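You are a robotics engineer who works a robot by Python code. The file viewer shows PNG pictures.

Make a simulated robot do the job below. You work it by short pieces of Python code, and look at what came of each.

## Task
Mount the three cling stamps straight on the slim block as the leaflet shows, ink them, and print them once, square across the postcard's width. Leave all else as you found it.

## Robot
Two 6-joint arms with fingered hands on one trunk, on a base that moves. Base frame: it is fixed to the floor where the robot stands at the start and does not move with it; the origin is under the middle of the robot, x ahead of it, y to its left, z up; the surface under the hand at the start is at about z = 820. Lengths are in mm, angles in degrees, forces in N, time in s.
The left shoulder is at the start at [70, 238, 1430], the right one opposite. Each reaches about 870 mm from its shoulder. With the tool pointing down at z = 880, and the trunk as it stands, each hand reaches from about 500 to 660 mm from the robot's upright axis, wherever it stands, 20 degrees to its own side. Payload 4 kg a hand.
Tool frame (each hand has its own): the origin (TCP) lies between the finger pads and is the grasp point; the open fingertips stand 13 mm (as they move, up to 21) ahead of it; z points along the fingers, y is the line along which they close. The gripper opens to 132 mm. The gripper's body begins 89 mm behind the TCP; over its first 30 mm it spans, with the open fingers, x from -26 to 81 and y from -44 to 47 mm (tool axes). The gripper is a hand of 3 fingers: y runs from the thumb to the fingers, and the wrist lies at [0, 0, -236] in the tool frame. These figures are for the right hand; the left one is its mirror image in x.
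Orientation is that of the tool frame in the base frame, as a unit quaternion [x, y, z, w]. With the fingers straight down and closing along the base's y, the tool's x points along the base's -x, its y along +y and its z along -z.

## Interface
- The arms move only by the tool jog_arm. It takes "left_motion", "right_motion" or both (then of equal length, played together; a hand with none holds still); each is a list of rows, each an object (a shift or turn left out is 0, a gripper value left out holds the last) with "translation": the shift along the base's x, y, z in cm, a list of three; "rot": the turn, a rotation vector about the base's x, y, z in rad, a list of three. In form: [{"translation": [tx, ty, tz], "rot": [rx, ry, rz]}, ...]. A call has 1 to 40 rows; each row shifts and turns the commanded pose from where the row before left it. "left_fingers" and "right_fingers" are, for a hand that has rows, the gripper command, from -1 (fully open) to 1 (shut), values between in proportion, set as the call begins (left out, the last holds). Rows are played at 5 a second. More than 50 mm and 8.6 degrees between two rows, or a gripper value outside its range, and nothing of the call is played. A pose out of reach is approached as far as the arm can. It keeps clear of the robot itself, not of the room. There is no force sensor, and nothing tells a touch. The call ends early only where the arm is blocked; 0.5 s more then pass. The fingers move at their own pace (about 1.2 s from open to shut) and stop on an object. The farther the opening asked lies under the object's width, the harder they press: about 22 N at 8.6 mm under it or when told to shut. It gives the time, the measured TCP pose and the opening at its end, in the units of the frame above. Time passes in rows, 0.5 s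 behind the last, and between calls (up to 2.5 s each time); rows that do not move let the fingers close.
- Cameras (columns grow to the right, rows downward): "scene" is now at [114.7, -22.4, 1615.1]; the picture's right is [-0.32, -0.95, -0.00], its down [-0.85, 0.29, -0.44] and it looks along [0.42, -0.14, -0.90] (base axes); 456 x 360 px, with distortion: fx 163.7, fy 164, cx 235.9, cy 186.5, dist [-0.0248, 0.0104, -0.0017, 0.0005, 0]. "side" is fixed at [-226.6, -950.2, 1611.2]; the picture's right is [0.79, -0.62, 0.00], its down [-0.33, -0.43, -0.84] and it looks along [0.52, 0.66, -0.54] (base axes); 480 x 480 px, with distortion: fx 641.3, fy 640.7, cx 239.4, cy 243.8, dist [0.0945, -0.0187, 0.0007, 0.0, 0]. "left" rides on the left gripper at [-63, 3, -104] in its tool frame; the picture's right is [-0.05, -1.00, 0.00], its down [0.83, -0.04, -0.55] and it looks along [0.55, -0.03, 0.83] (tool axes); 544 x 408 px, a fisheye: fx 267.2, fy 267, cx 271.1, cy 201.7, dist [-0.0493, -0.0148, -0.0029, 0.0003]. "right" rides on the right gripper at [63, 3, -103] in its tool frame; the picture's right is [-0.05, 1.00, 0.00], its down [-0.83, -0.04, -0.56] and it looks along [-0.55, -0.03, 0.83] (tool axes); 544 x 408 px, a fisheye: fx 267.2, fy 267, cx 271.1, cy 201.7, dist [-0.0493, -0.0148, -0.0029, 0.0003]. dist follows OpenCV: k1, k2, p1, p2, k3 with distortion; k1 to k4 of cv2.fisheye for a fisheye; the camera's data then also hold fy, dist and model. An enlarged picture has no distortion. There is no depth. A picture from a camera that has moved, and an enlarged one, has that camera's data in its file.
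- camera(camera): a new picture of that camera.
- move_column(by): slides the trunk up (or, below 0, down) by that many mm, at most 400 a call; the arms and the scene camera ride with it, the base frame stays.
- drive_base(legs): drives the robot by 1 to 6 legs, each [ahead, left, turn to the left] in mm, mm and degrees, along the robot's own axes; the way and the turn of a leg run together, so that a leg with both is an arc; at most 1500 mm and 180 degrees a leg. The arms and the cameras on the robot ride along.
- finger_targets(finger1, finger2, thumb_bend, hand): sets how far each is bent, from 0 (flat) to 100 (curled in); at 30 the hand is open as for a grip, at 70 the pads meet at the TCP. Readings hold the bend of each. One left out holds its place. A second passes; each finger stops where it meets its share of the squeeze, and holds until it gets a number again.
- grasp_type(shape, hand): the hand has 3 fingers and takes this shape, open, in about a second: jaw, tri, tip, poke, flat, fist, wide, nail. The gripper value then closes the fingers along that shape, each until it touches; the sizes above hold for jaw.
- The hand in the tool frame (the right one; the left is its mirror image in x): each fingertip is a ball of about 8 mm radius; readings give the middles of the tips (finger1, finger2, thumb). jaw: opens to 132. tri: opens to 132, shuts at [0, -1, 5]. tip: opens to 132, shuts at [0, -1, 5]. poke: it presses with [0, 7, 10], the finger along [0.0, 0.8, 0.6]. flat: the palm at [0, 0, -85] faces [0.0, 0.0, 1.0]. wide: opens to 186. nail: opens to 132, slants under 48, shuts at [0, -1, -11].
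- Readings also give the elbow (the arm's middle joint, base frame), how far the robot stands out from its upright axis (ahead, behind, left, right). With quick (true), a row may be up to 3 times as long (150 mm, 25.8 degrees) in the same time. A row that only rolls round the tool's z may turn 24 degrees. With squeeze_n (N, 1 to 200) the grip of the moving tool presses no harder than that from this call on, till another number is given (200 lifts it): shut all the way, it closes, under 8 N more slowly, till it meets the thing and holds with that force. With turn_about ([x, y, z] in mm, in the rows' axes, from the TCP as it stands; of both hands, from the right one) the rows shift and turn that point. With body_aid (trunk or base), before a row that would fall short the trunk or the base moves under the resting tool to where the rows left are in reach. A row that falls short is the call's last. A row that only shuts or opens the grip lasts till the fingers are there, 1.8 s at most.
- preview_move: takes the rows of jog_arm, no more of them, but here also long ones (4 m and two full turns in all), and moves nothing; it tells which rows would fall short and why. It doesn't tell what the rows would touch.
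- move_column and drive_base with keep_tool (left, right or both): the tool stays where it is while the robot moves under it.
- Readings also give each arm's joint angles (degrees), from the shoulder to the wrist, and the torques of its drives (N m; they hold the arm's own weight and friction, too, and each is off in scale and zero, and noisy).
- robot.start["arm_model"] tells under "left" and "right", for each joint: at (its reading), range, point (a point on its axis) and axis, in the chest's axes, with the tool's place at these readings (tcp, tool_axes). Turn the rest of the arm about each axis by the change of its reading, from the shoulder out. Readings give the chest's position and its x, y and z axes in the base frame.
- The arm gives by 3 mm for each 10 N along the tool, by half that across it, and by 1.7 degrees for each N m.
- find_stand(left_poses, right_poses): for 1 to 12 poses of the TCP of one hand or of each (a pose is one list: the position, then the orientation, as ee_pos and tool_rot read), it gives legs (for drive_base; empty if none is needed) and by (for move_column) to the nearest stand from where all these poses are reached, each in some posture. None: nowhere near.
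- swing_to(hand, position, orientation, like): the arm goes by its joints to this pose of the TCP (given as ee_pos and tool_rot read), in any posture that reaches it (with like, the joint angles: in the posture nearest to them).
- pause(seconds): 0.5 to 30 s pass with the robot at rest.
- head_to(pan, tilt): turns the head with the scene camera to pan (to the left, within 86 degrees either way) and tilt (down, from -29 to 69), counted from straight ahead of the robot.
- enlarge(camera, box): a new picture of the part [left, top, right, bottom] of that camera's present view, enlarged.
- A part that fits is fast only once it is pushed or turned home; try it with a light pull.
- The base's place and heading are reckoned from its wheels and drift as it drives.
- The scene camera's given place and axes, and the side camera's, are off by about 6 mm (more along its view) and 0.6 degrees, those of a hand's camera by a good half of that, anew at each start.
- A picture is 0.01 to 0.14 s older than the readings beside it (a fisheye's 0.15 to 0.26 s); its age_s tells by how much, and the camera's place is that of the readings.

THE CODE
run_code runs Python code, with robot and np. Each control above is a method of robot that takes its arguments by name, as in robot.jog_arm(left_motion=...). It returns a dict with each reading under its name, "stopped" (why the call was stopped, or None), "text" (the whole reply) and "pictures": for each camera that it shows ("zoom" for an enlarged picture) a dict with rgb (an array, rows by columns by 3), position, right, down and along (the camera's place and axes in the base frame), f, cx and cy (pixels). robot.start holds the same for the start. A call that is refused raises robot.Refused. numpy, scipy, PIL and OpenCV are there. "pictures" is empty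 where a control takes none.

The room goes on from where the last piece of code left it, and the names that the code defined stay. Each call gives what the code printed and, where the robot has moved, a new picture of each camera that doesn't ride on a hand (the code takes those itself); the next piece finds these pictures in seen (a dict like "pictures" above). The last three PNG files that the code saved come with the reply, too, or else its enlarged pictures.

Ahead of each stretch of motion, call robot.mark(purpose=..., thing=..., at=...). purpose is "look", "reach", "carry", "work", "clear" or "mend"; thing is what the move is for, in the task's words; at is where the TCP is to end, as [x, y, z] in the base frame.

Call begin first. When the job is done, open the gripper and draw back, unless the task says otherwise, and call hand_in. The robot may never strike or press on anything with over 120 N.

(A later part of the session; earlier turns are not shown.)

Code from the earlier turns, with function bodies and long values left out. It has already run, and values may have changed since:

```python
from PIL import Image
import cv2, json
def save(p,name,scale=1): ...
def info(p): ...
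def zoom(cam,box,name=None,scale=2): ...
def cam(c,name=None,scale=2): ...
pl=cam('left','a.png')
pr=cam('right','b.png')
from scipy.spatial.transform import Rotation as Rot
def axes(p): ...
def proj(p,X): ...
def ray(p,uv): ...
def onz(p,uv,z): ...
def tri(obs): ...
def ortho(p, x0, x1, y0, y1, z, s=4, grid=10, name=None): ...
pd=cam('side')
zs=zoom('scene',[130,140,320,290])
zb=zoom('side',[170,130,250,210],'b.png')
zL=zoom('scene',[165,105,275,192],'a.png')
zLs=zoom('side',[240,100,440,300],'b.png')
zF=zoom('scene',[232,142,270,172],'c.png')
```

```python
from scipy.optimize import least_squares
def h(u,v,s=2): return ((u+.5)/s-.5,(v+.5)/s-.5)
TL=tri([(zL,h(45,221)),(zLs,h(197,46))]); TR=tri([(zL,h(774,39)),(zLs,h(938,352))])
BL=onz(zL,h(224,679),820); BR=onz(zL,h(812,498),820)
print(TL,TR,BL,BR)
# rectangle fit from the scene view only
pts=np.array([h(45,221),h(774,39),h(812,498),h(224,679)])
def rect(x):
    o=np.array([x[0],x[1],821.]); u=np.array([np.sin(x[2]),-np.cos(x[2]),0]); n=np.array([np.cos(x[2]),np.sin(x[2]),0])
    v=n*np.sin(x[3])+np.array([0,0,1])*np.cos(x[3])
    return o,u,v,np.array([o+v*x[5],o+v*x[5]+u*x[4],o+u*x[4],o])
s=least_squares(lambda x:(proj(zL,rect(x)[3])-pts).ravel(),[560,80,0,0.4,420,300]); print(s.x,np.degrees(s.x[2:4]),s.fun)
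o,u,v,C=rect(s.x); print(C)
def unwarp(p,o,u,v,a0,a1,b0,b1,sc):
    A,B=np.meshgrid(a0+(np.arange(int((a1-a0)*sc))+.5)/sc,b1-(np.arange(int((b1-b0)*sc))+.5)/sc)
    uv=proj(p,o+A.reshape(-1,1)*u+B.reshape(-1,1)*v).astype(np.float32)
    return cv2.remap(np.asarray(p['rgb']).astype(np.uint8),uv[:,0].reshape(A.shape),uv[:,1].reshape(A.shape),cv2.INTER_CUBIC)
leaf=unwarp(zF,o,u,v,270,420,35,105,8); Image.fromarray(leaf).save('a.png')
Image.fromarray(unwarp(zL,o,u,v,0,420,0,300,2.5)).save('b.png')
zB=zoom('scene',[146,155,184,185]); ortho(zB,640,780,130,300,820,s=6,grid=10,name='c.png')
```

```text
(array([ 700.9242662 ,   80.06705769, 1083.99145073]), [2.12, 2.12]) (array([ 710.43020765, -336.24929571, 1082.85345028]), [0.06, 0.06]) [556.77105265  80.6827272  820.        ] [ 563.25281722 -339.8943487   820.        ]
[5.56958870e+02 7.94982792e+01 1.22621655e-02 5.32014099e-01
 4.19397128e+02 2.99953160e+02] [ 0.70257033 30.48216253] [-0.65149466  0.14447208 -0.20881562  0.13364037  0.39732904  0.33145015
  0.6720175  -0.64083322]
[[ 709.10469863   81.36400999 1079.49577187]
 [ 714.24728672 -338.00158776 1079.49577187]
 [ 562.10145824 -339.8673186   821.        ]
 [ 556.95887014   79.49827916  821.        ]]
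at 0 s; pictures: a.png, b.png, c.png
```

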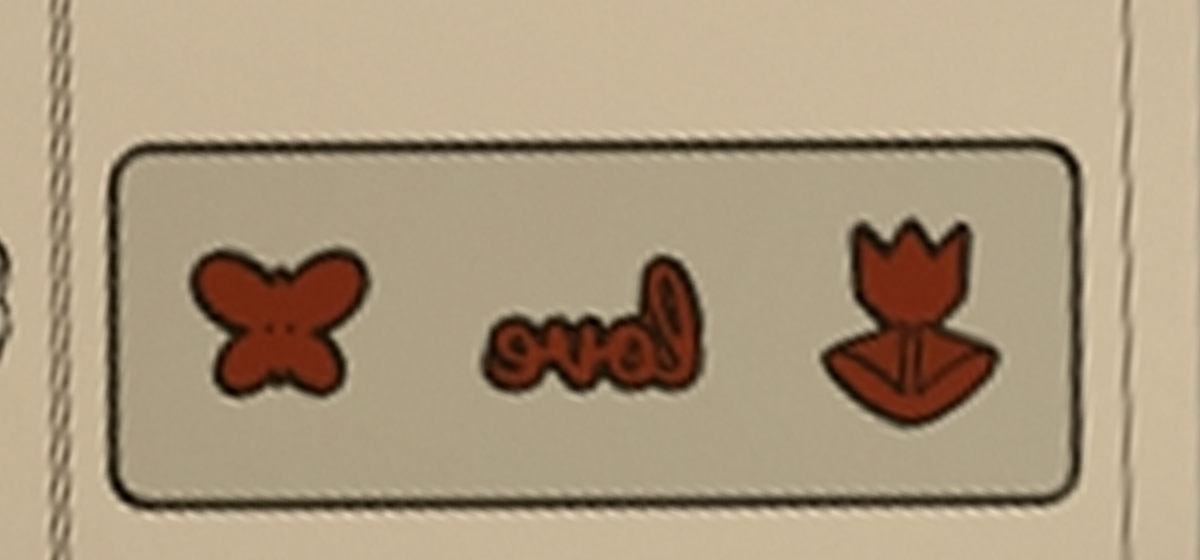

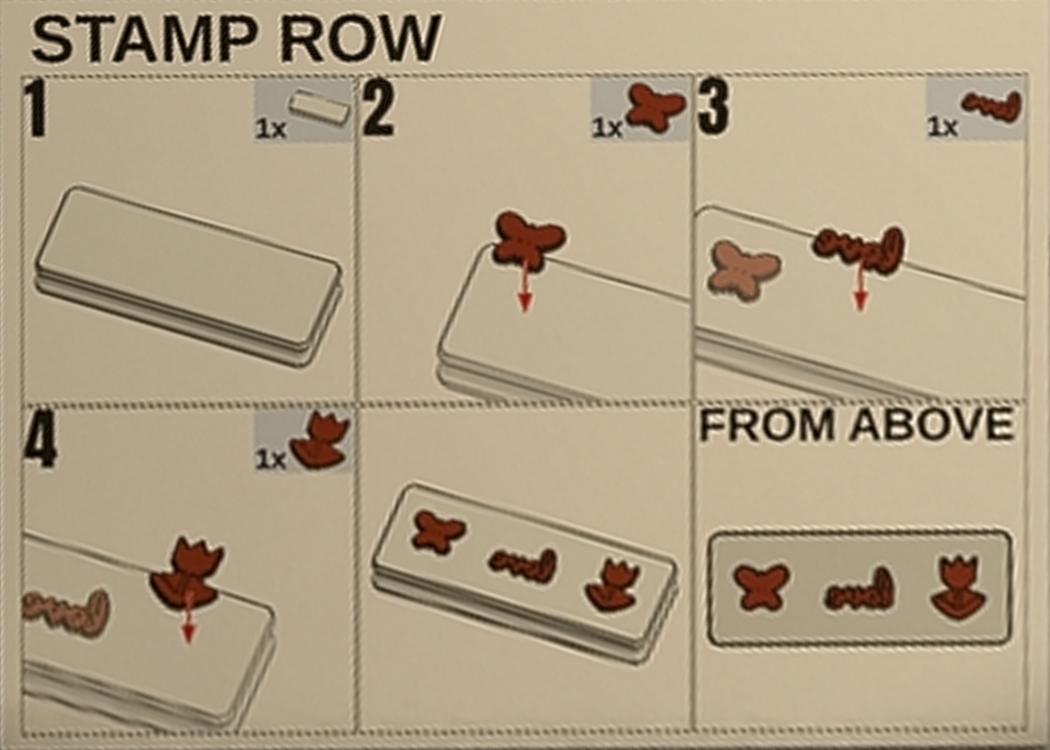

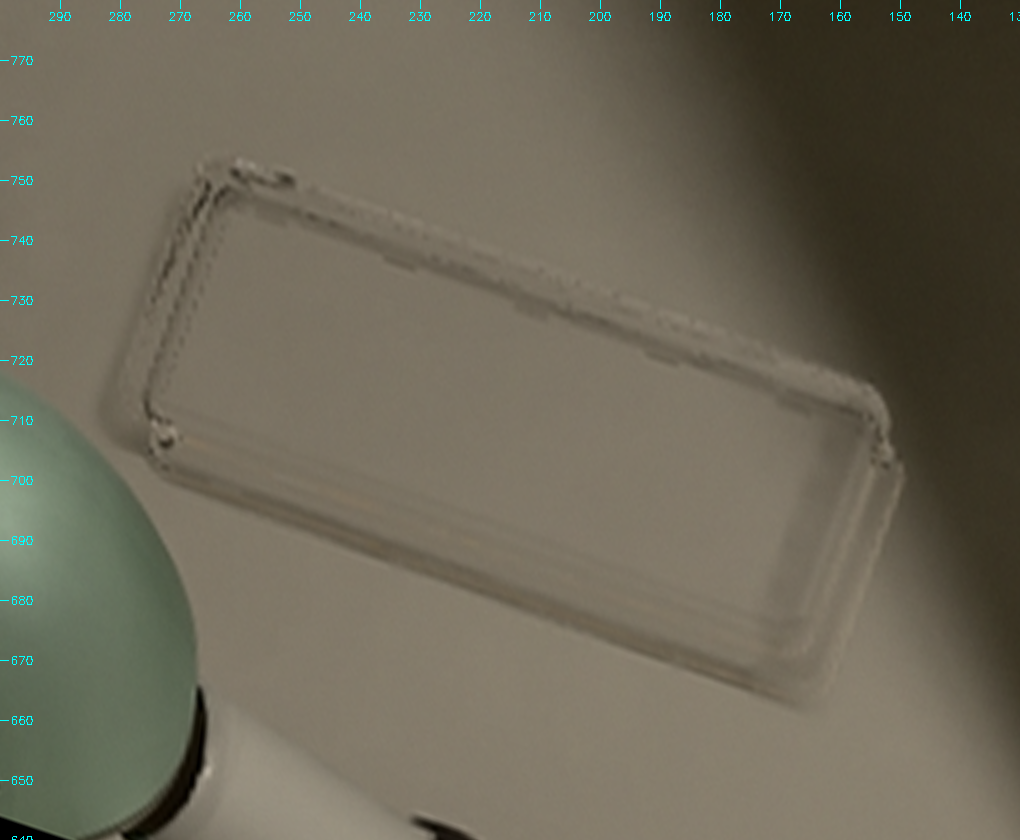

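```python
AM=robot.start['arm_model']
def fk(hand,q,full=False):
    m=AM[hand]; R=np.eye(3); t=np.zeros(3); pts=[]
    for i in range(7):
        a=np.array(m['axis'][i],float); p=np.array(m['point'][i],float)
        pts.append(R@p+t)
        if np.linalg.norm(a)<.5: continue
        Ri=Rot.from_rotvec(a/np.linalg.norm(a)*np.radians(q[i]-m['at'][i])).as_matrix()
        t=R@(p-Ri@p)+t; R=R@Ri
    P=R@np.array(m['tcp'])+t; T=R@np.array(m['tool_axes']).T
    return (P,T,np.array(pts)) if full else (P,T)
IDX=[0,1,3,4,5,6]
def ik(hand,P,T,chest,q0,yaw=0):
    Rc=Rot.from_euler('z',yaw,degrees=True).as_matrix()
    Pc=Rc.T@(np.array(P,float)-np.array(chest,float)); Tc=Rc.T@T
    rg=np.array(AM[hand]['range'])[IDX]
    def f(x):
        q=np.zeros(7); q[IDX]=x; p,t=fk(hand,q)
        return np.r_[p-Pc,200*Rot.from_matrix(t@Tc.T).as_rotvec()]
    x0=np.clip(np.array(q0,float)[IDX],rg[:,0]+1e-3,rg[:,1]-1e-3)
    s=least_squares(f,x0,bounds=(rg[:,0],rg[:,1]),max_nfev=60)
    q=np.zeros(7); q[IDX]=s.x
    return q,float(np.linalg.norm(s.fun)),float(np.min(np.minimum(s.x-rg[:,0],rg[:,1]-s.x)))
def down(yaw):  # tool down, yaw 0 = fingers on +y side
    return Rot.from_euler('z',yaw,degrees=True).as_matrix()@np.diag([-1.,1,-1])
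qL0=robot.start['left_joint angles']; qR0=robot.start['right_joint angles']
for cz in (1490,1430,1350,1280):
  print('chest z',cz)
  for x in (750,700,650,600,550,500,450,400,350,300):
    row=''
    for y in (300,200,100,0,-100,-200,-300,-400):
        a=ik('left',[x,y,830],down(0),[2,-2,cz],qL0); b=ik('right',[x,y,830],down(0),[2,-2,cz],qR0)
        row+=' %s%s '%('L%02d'%a[2] if a[1]<1 else ' . ','R%02d'%b[2] if b[1]<1 else ' . ')
    print(x,row)
print(onz(zb,h(671,478),820), onz(zb,h(617,478),820))
```

```text
chest z 1490
750   .  .    .  .    .  .    .  .    .  .    .  .    .  .    .  .  
700   .  .    .  .    .  .    .  .    .  .    .  .    .  .    .  .  
650   .  .    .  .    .  .    .  .    .  .    .  .    .  .    .  .  
600   .  .    .  .    .  .    .  .    .  .    .  .    .  .    .  .  
550   .  .    .  .    .  .    .  .    .  .    .  .    .  .    .  .  
500  L29 .   L19 .   L09 .    .  .    . R09   . R19   . R29   . R31 
450  L30 .   L18 .   L07 .    .  .    . R07   . R18   . R30   . R40 
400  L31 .   L18 .   L05 .    .  .    . R05   . R17   . R31   . R43 
350  L32 .   L17 .   L03 .    .  .    . R03   . R17   . R32   . R43 
300  L33 .   L16 .   L01 .    .  .    . R00   . R16   . R33   . R45 
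chest z 1430
750   .  .    .  .    .  .    .  .    .  .    .  .    .  .    .  .  
700   .  .    .  .    .  .    .  .    .  .    .  .    .  .    .  .  
650   .  .    .  .    .  .    .  .    .  .    .  .    .  .    .  .  
600   .  .    .  .    .  .    .  .    .  .    .  .    .  .    .  .  
550  L29 .   L19 .   L09 .    .  .    . R09   . R18   . R29   . R32 
500  L30 .   L18 .   L07 .    .  .    . R07   . R18   . R30   . R36 
450  L29 .   L17 .   L04 .    .  .    . R04   . R17   . R29   . R33 
400  L28 .   L17 .   L01 .    .  .    . R01   . R16   . R28   . R33 
350  L28 .   L16 .    .  .    .  .    .  .    . R15   . R28   . R35 
300  L30 .   L15 .    .  .    .  .    .  .    . R14   . R30   . R38 
chest z 1350
750   .  .    .  .    .  .    .  .    .  .    .  .    .  .    .  .  
700   .  .    .  .    .  .    .  .    .  .    .  .    .  .    .  .  
650   .  .    .  .    .  .    .  .    .  .    .  .    .  .    .  .  
600  L28 .   L19 .   L09 .    .  .    . R09   . R18   . R28   . R33 
550  L21 .   L18 .   L06 .    .  .    . R06   . R18   . R21   . R25 
500  L17 .   L16 .   L03 .    .  .    . R03   . R16   . R17   . R21 
450  L15 .   L14 .   L00 .    .  .    . R00   . R14   . R15   . R20 
400  L14 .   L13 .    .  .    .  .    .  .    . R13   . R14   . R22 
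350  L15 .   L13 .    .  .    .  .    .  .    . R13   . R15   . R26 
300  L18 .   L11 .    .  .    .  .    .  .    . R11   . R18   . R30 
chest z 1280
750   .  .    .  .    .  .    .  .    .  .    .  .    .  .    .  .  
700   .  .    .  .    .  .    .  .    .  .    .  .    .  .    .  .  
650  L26 .   L19 .   L10 .    .  .    . R10   . R19   . R26   . R08 
600  L15 .   L15 .   L07 .    .  .    . R07   . R15   . R15   . R19 
550  L09 .   L09 .   L04 .    .  .    . R04   . R09   . R09   . R13 
500  L05 .   L04 .   L00 .    .  .    . R00   . R04   . R05   . R10 
450  L03 .   L02 .    .  .    .  .    .  .    . R02   . R03   . R10 
400  L02 .   L00 .    .  .    .  .    .  .    . R01   . R02   . R14 
350  L04 .   L01 .    .  .    .  .    .  .    . R01   . R04   . R22 
300  L08 .   L03 .    .  .    .  .    .  .    . R03   . R08   . R20 
[739.41695102 341.38328074 820.        ] [729.57394492 349.1080449  820.        ]
at 0 s; pictures: none, as the robot has not moved
```

```python
z=zoom('left',[200,280,480,408],'a.png')
z=zoom('side',[0,280,200,480],'b.png')
z=zoom('right',[272,0,544,120],'c.png')
def quat(T): return Rot.from_matrix(T).as_quat().tolist()
print(robot.find_stand(left_poses=[[703,210,832]+quat(down(-20))])['text'])
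print(robot.find_stand(right_poses=[[450,-250,835]+quat(down(0)),[450,-100,835]+quat(down(0)),[320,20,835]+quat(down(0)),[470,60,850]+quat(down(0)),[330,-390,835]+quat(down(90))])['text'])
```

```text
legs: [[150.0, 0.0, 0.0]]
by: -200.0
legs: [[0.0, 150.0, 0.0], [0.0, 0.0, 15.0]]
by: 0.0
at 0 s; pictures: scene, side, a.png, b.png, c.png
```

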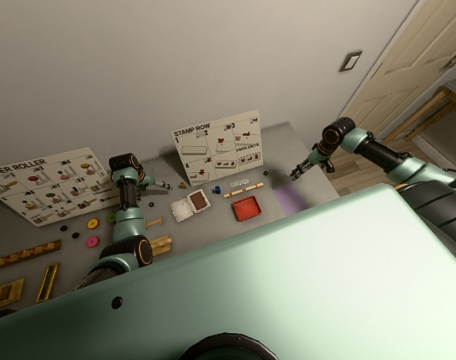

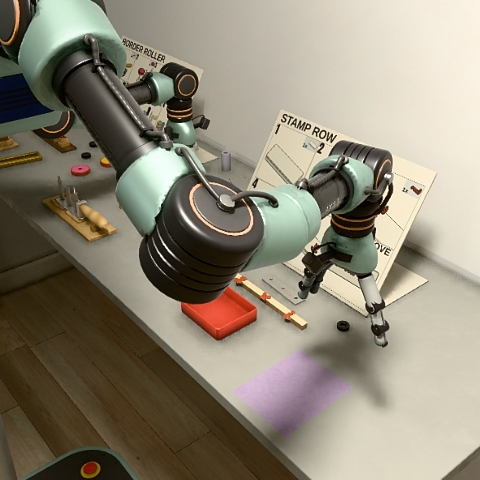

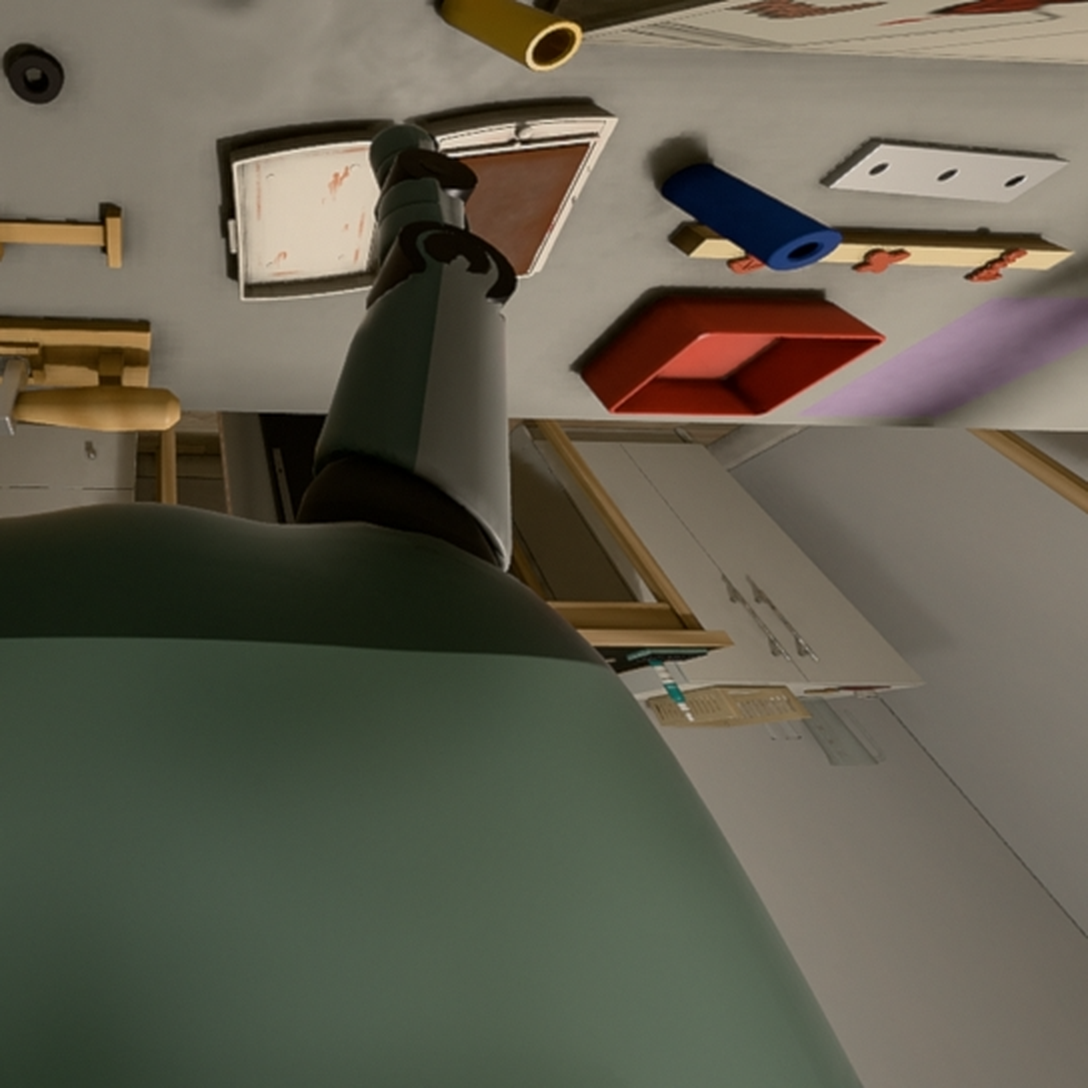

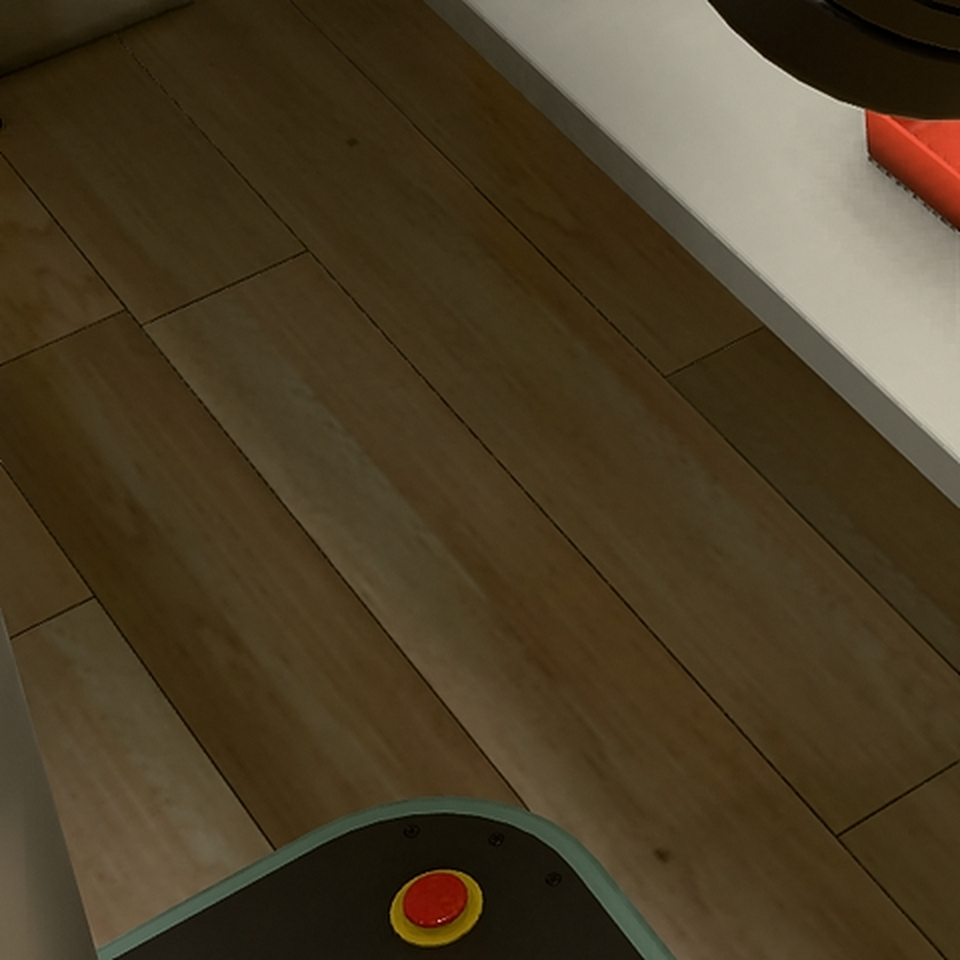

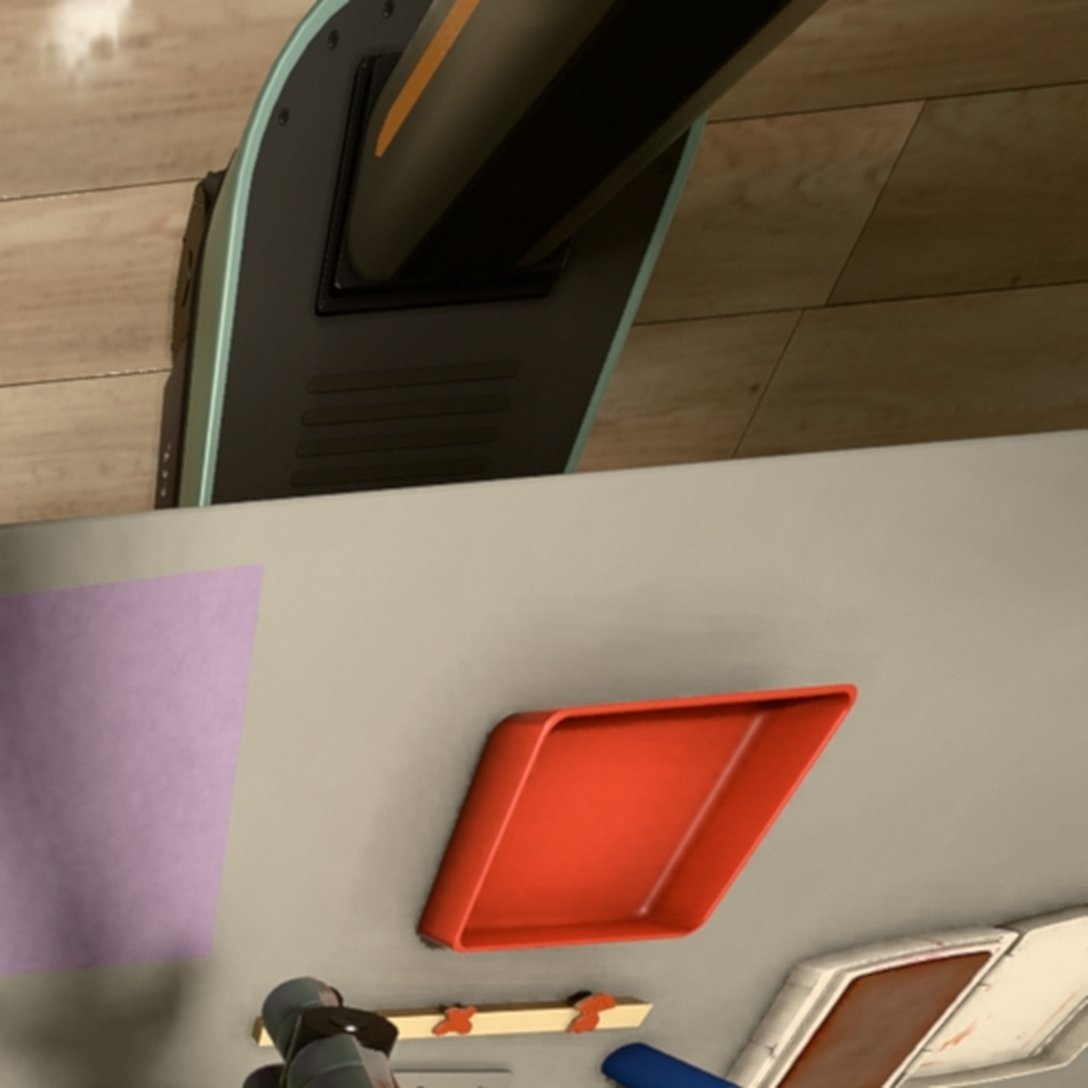

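```python
zH=zoom('side',[285,235,405,355],'a.png')
zP=zoom('scene',[168,186,216,224],'b.png')
zPl=zoom('left',[385,155,495,265],'c.png')
print('wall',onz(pr,h(385,662),820),onz(pr,h(700,655),820),onz(zb,h(560,228),820))
print('leaflet2 corner',onz(pl,h(145,193),820),onz(zb,h(579,338),820),onz(zb,h(380,404),820))
```

```text
wall [ 842.2821612  -661.98123783  820.        ] [ 842.57664129 -301.70917344  820.        ] [801.86108925 469.32886522 820.        ]
leaflet2 corner [586.62253406 415.94770094 820.        ] [767.77050643 415.44259308 820.        ] [709.15612545 415.19594073 820.        ]
at 0 s; pictures: a.png, b.png, c.png
```

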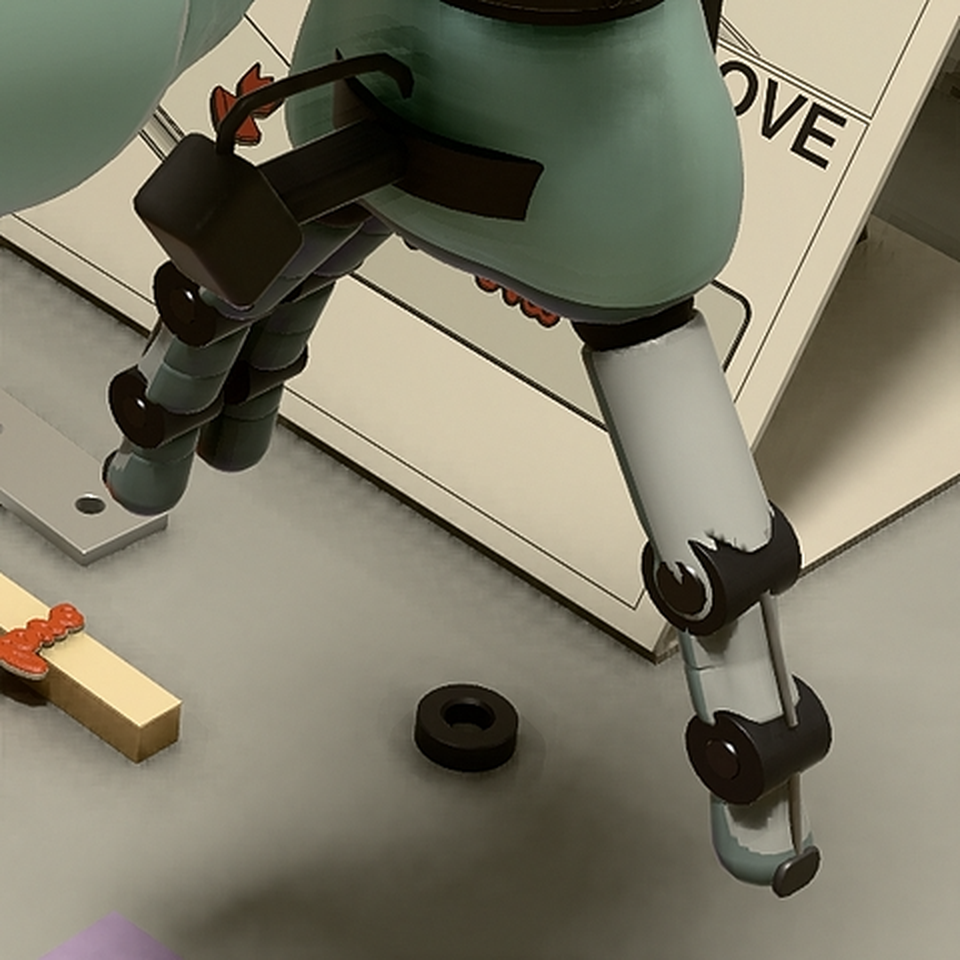

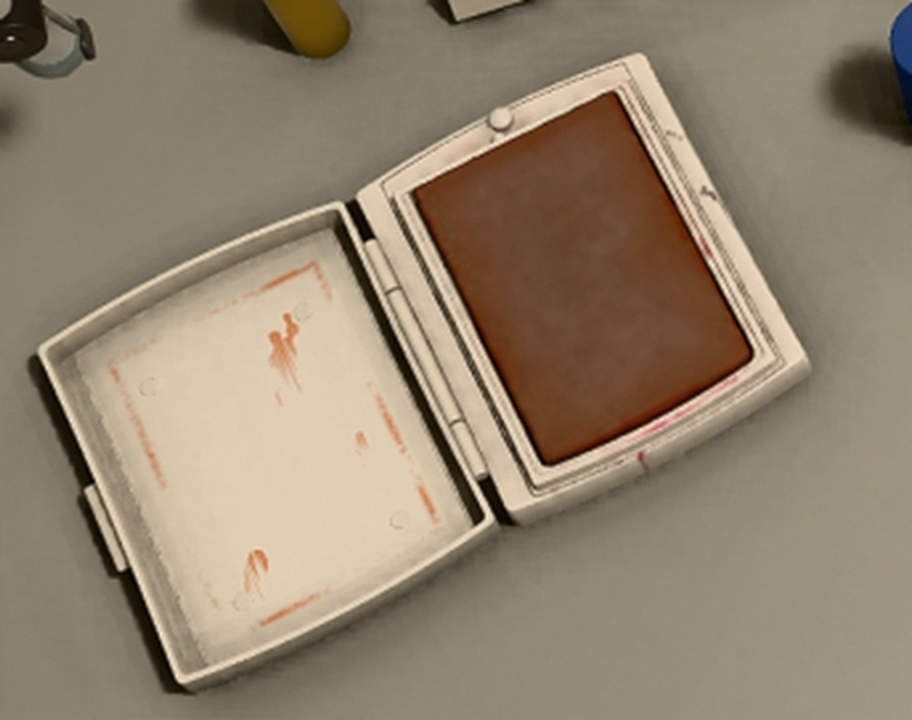

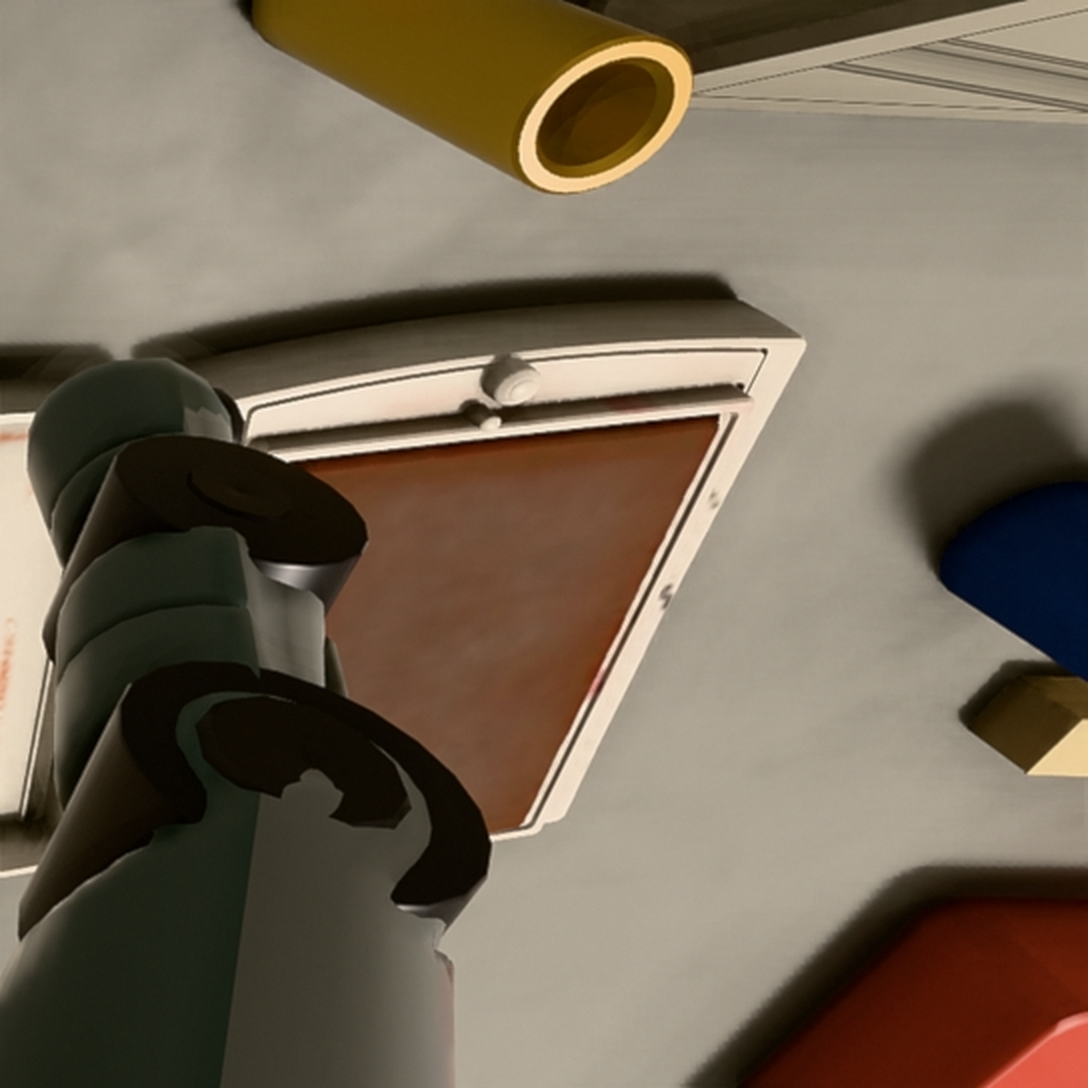

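```python
z3=zoom('scene',[120,150,196,210]); 
print('wall scene',onz(z3,h(228,157),820),onz(z3,h(680,25),820))
print('pad corner',tri([(zP,h(614,92)),(zPl,h(719,417))]), tri([(zP,h(753,355)),(zPl,h(519,826))]))
print('case corner',tri([(zP,h(641,55)),(zPl,h(804,341))]))
print('knob',tri([(zP,h(501,117)),(zPl,h(517,381))]))
print('ring',tri([(z3,h(378,645)),(pl,h(392,302))]))
print('yellow top',tri([(z3,h(744,397)),(pl,h(917,293))]))
for S in ([100,-130],[110,-100],[90,-100]):
  for cz in (1380,1350,1320):
    out=[]
    for P,yw in (([703,210,832],-20),([703,210,900],-20),([703,210,930],-20),([330,60,832],0),([330,60,900],0)):
        q,e,m=ik('left',P,down(yw),[S[0],S[1],cz],qL0); out.append((round(e,1),round(m)))
    print(S,cz,out)
```

```text
wall scene [811.54933481 343.63603181 820.        ] [820.6814418  118.71434264 820.        ]
pad corner (array([513.84780932,  39.47825866, 836.31340796]), [2.09, 2.09]) (array([426.38815667,  22.15745993, 835.34617048]), [1.75, 1.75])
case corner (array([524.74320068,  30.05879524, 832.21701761]), [2.1, 2.1])
knob (array([517.32823071,  70.82080484, 834.75030675]), [2.28, 2.28])
ring (array([527.52349433, 297.21790762, 820.55088433]), [2.45, 2.45])
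yellow top (array([567.43332218, 115.83144184, 872.79169879]), [2.22, 2.22])
[100, -130] 1380 [(0.0, 30), (0.0, 23), (0.0, 18), (0.0, 7), (1.9, 0)]
[100, -130] 1350 [(0.0, 31), (0.0, 18), (0.0, 13), (0.0, 4), (7.0, 0)]
[100, -130] 1320 [(0.0, 25), (0.0, 13), (0.0, 8), (0.5, 0), (11.5, 0)]
[110, -100] 1380 [(0.0, 30), (0.0, 20), (0.0, 15), (7.2, 0), (21.7, 0)]
[110, -100] 1350 [(0.0, 28), (0.0, 15), (0.0, 10), (14.1, 0), (26.9, 0)]
[110, -100] 1320 [(0.0, 22), (0.0, 10), (0.0, 6), (20.2, 0), (31.3, 0)]
[90, -100] 1380 [(0.0, 25), (0.0, 24), (0.0, 18), (4.7, 0), (19.2, 0)]
[90, -100] 1350 [(0.0, 30), (0.0, 18), (0.0, 13), (11.6, 0), (24.4, 0)]
[90, -100] 1320 [(0.0, 26), (0.0, 13), (0.0, 9), (17.7, 0), (28.8, 0)]
at 0 s; pictures: 030_zoom.png
```

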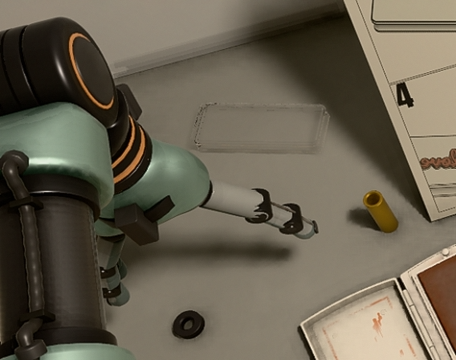

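```python
ST={}
def upd(r):
    for k,v in r.items():
        if k not in ('pictures','text'): ST[k]=v
    return r
upd(robot.start)
def pose(hand): return np.array(ST[hand+'_ee_pos'],float),Rot.from_quat(ST[hand+'_tool_rot']).as_matrix()
def show(*hands):
    print('t',ST['time_s'],'stopped',ST.get('stopped'),'base',ST['robot x, y, heading'],'chest',ST['chest position'])
    for hd in hands:
        P,T=pose(hd)
        print(hd,P,'x',np.round(T[:,0],3),'y',np.round(T[:,1],3),'z',np.round(T[:,2],3),'w',ST[hd+'_width'],ST[hd+'_shape'],'bend',ST[hd+'_bend'])
        print('   tips',ST[hd+'_fingertips'],'q',ST[hd+'_joint angles'],'tq',ST[hd+'_joint torques'])
robot.mark(purpose='reach',thing='slim block',at=[703,210,832])
upd(robot.drive_base(legs=[[92,-140,0]],keep_tool='left')); show('left','right')
upd(robot.move_column(by=-50,keep_tool='both')); show('left','right')
```

```text
t 4.3 stopped None base [95.8, -142.1, 0.1] chest [94.8, -142.1, 1429.8]
left [544.7 236.1 904.1] x [-1.     0.002  0.002] y [0.002 1.    0.002] z [-0.002  0.002 -1.   ] w 131.8 jaw bend [30.0, 30.0, 30.0]
   tips [[-11.2, 73.9, 4.8], [12.0, 73.7, 4.7], [0.1, -74.6, 4.1]] q [6.8, 22.9, 0.0, 88.4, 22.7, -95.4, 89.3] tq [7.48, 5.96, 1.21, 5.23, -0.21, -0.04, -0.06]
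right [ 461.  -595.6 1000.6] x [-1.    -0.002  0.002] y [-0.002  1.     0.002] z [-0.002  0.002 -1.   ] w 131.8 jaw bend [30.0, 30.0, 30.0]
   tips [[11.9, 74.4, 5.1], [-11.6, 73.9, 5.0], [-0.5, -75.1, 4.0]] q [-15.1, 63.5, 0.0, 109.9, 60.3, -84.4, -72.1] tq [5.84, 10.24, 1.08, 3.84, 0.09, 0.07, 0.17]
t 5.8 stopped None base [95.9, -142.0, 0.1] chest [95.2, -141.4, 1379.8]
left [545.2 236.4 904.7] x [-1.     0.002  0.   ] y [0.002 1.    0.002] z [ 0.     0.002 -1.   ] w 131.8 jaw bend [30.0, 30.0, 30.0]
   tips [[-11.2, 73.9, 4.8], [12.0, 73.7, 4.7], [0.1, -74.6, 4.1]] q [7.5, 26.1, 0.0, 96.0, 26.5, -102.8, 92.6] tq [7.94, 6.43, 1.23, 4.56, -0.25, 0.06, -0.17]
right [ 461.2 -594.9 1000.7] x [-1.    -0.002  0.002] y [-0.002  1.     0.002] z [-0.002  0.002 -1.   ] w 131.8 jaw bend [30.0, 30.0, 30.0]
   tips [[11.9, 74.4, 5.1], [-11.6, 73.9, 5.0], [-0.5, -75.1, 4.0]] q [-22.8, 86.0, 0.0, 114.8, 76.5, -71.1, -63.8] tq [7.66, 9.4, 0.7, 0.49, 0.12, -0.01, 0.03]
at 6 s; pictures: scene, side
```

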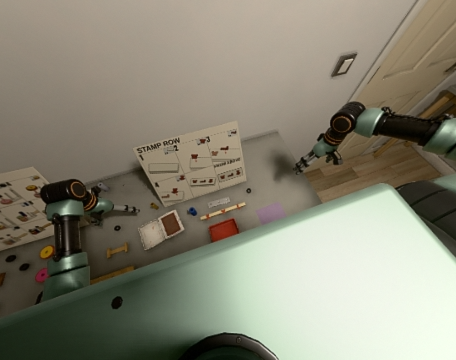

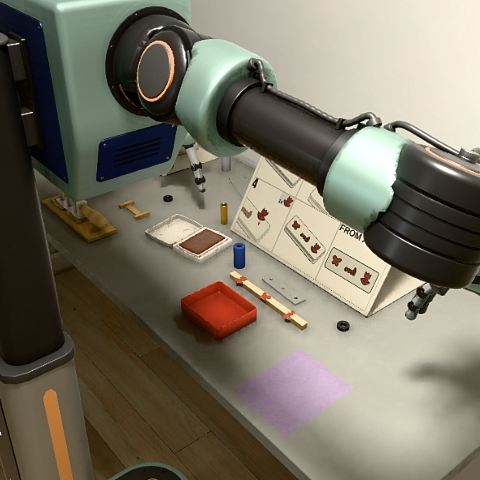

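```python
from scipy.interpolate import CubicSpline, PchipInterpolator
from scipy.spatial.transform import Slerp
def path(P0,T0,wps,step=35,rstep=7.0,n=None,ease=True):
    # wps: list of (P,T); smooth path with eased speed -> list of (P,T)
    Ps=[np.array(P0,float)]+[np.array(w[0],float) for w in wps]; Ts=[T0]
    for w in wps: Ts.append(Ts[-1] if w[1] is None else w[1])
    d=[max(np.linalg.norm(Ps[i+1]-Ps[i])/step,np.degrees(Rot.from_matrix(Ts[i+1]@Ts[i].T).magnitude())/rstep,1e-3) for i in range(len(wps))]
    s=np.r_[0,np.cumsum(d)]
    fP=PchipInterpolator(s,np.array(Ps)); fR=Slerp(s,Rot.from_matrix(np.array(Ts)))
    N=n or max(1,int(np.ceil(s[-1]+(1.2 if ease and s[-1]>1.5 else 0))))
    while True:
        w=np.ones(N)
        if ease and N>=3: w[0]=.55; w[-1]=.4
        if ease and N>=6: w[1]=.9; w[-2]=.8
        t=np.clip(np.cumsum(w)/w.sum()*s[-1],0,s[-1])
        out=[(fP(x),fR(x).as_matrix()) for x in t]
        pp=[(Ps[0],T0)]+out
        ok=all(np.linalg.norm(pp[i+1][0]-pp[i][0])<49 and np.degrees(Rot.from_matrix(pp[i+1][1]@pp[i][1].T).magnitude())<8.4 for i in range(N))
        if ok or n: return out
        N+=1
def rows_of(P0,T0,pts):
    rows=[];P,T=np.array(P0,float),T0
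    for p,t in pts:
        rows.append({'translation':((p-P)/10).tolist(),'rot':Rot.from_matrix(t@T.T).as_rotvec().tolist()}); P,T=p,t
    return rows
def plan(hand,wps,**k):
    P0,T0=pose(hand); return rows_of(P0,T0,path(P0,T0,wps,**k))
def go(hand,wps,fingers=None,squeeze=None,preview=False,**k):
    rows=plan(hand,wps,**k); a={hand+'_motion':rows}
    if preview:
        r=robot.preview_move(**a); print(len(rows),'rows:',r['text']); return r
    if fingers is not None: a[hand+'_fingers']=fingers
    if squeeze is not None: a['squeeze_n']=squeeze
    r=upd(robot.jog_arm(**a)); show(hand); return r
def shift(hand,d,n=1,fingers=None,squeeze=None,rot=(0,0,0)):
    a={hand+'_motion':[{'translation':(np.array(d,float)/10/n).tolist(),'rot':(np.array(rot,float)/n).tolist()}]*n}
    if fingers is not None: a[hand+'_fingers']=fingers
    if squeeze is not None: a['squeeze_n']=squeeze
    r=upd(robot.jog_arm(**a)); show(hand); return r
def zoomat(c,X,half,name=None,scale=2):
    p=cam(c); uv=proj(p,X)[0]; H,W=np.shape(p['rgb'])[:2]
    hx=half; hy=half*(0.79 if c=='scene' else 1)
    return zoom(c,[int(max(0,uv[0]-hx)),int(max(0,uv[1]-hy)),int(min(W,uv[0]+hx)),int(min(H,uv[1]+hy))],name,scale)
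zB2=zoomat('scene',[703,210,826],30); ortho(zB2,640,780,130,380,820,s=4.5,grid=10,name='a.png')
zPs=zoomat('side',[470,100,830],48,'b.png')
zFs=zoomat('side',[597,-270,880],40,'c.png')
go('left',[([703,210,895],down(-20)),([703,210,832],None),([703,210,920],None),([560,190,940],None),([330,60,900],down(0)),([330,60,832],None)],preview=True)
```

```text
24 rows: left hand would fall short: row 20, 21 (row 20: the arm would meet the robot's body; short by 18.0 mm and 2.0 degrees; the last pose is in reach with the trunk moved by 100.0 mm; with body_aid the robot looks for a place from which the rows are in reach)
left fingertips at the last pose, as now bent (base frame): [[341.0, 134.0, 828.0], [317.0, 134.0, 828.0], [329.0, -15.0, 829.0]]
at 6 s; pictures: scene, side, a.png, b.png, c.png
```

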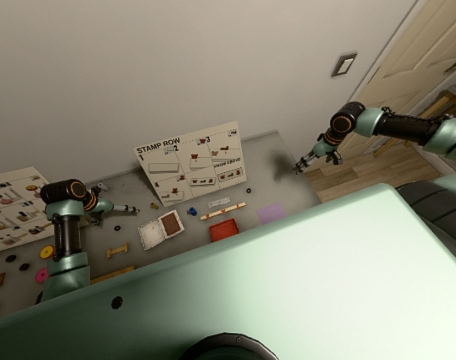

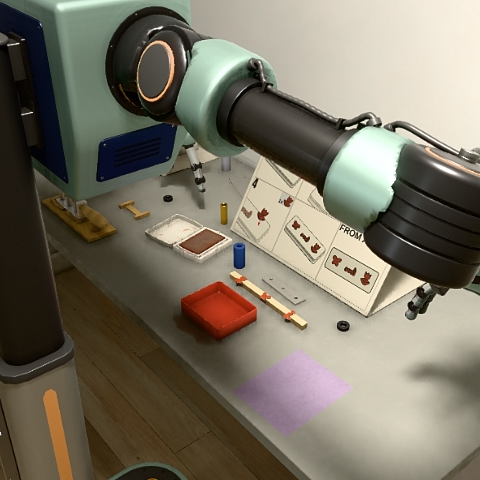

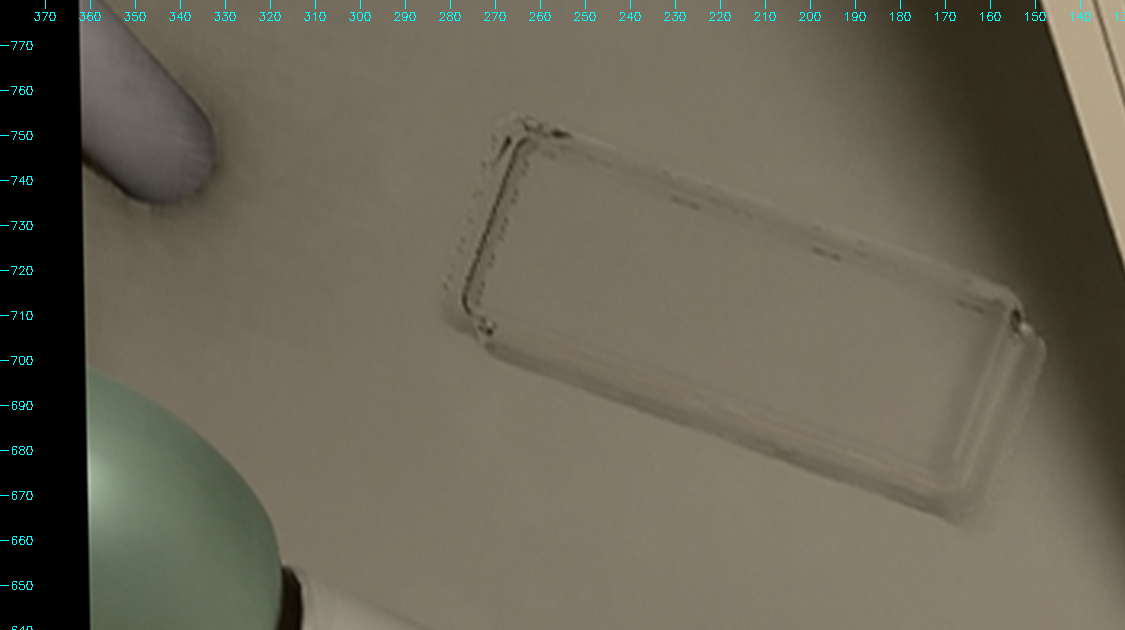

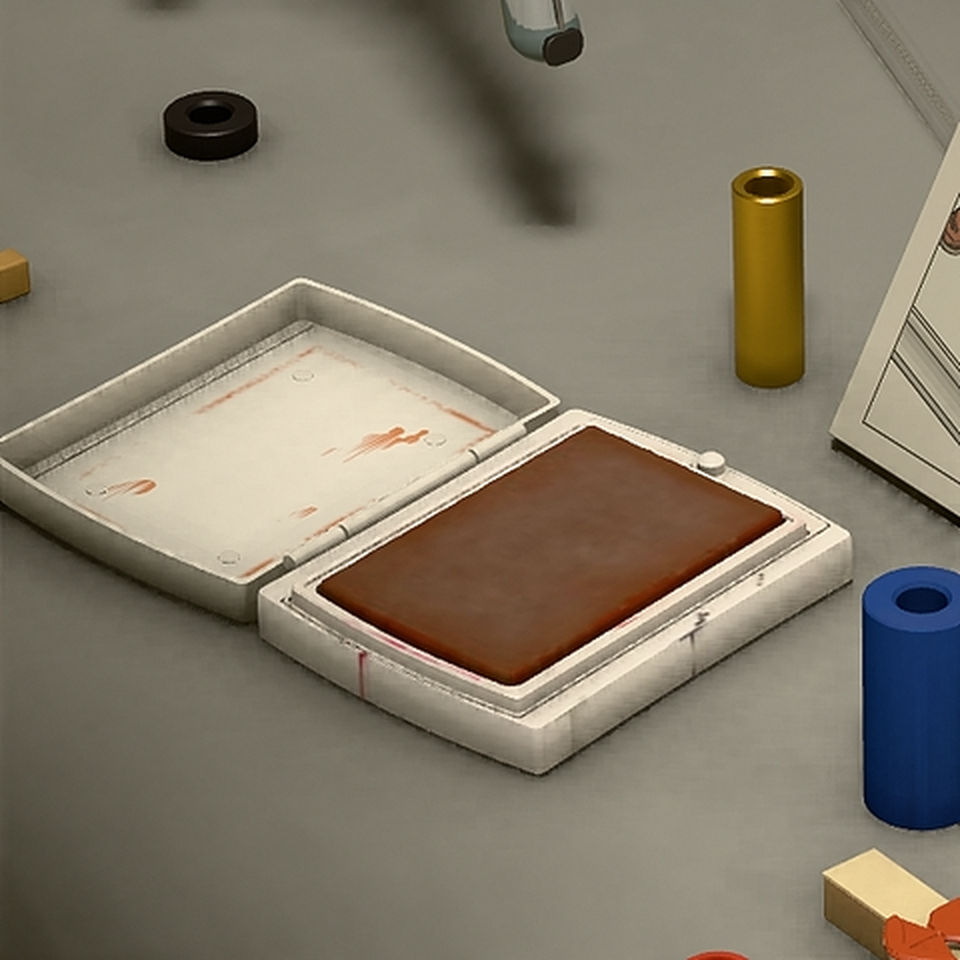

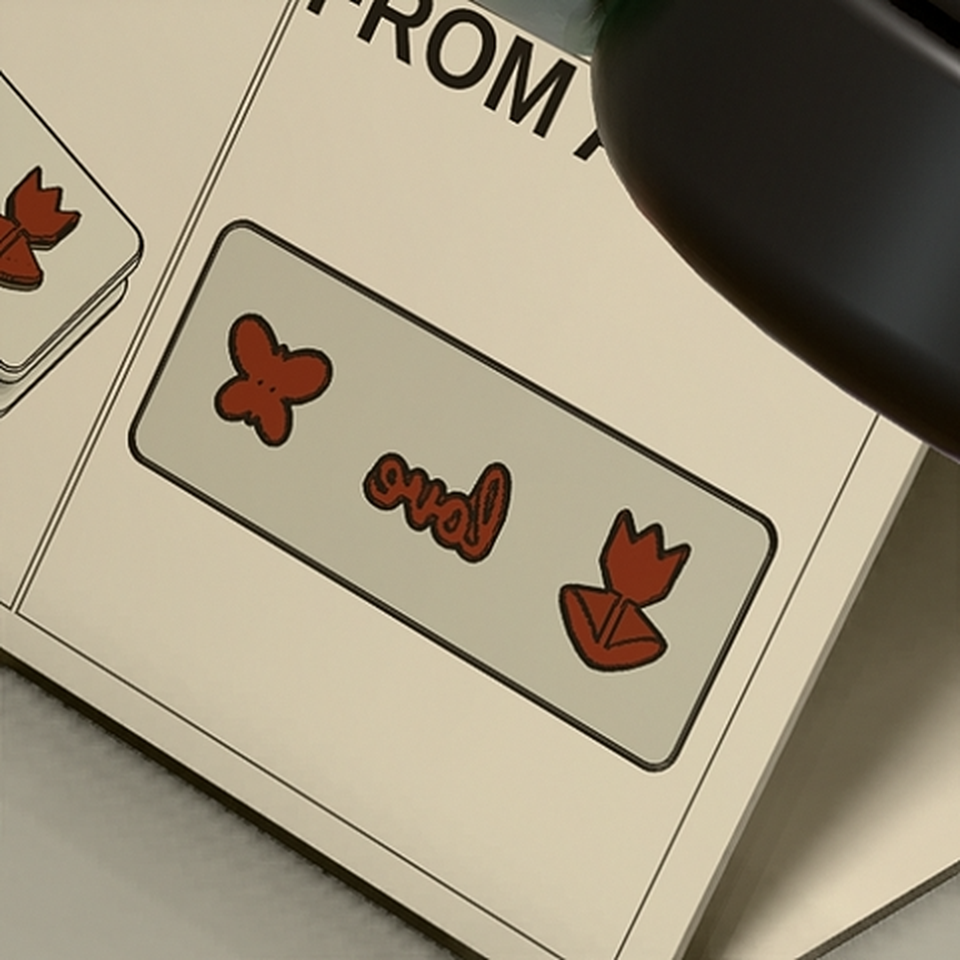

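```python
robot.mark(purpose='reach',thing='slim block',at=[704,211,832])
go('left',[([640,222,906],down(-13)),([704,211,880],down(-20))])
pl1=cam('left','a.png')
zl1=zoomat('left',[704,211,826],125,'b.png')
ortho(zl1,650,760,130,290,820,s=7,grid=10,name='c.png');
```

```text
t 8.0 stopped None base [95.9, -142.0, 0.1] chest [96.5, -142.7, 1380.6]
left [704.  210.5 880.8] x [-0.939  0.343  0.002] y [0.343 0.939 0.002] z [-0.002  0.002 -1.   ] w 131.8 jaw bend [30.0, 30.0, 30.0]
   tips [[-11.2, 73.9, 4.8], [12.0, 73.7, 4.7], [0.1, -74.6, 4.1]] q [41.0, 11.8, 0.0, 45.7, 8.9, -87.1, 61.8] tq [13.78, 3.41, 0.95, 5.81, -0.12, -0.13, -0.16]
at 8 s; pictures: scene, side, a.png, b.png, c.png
```

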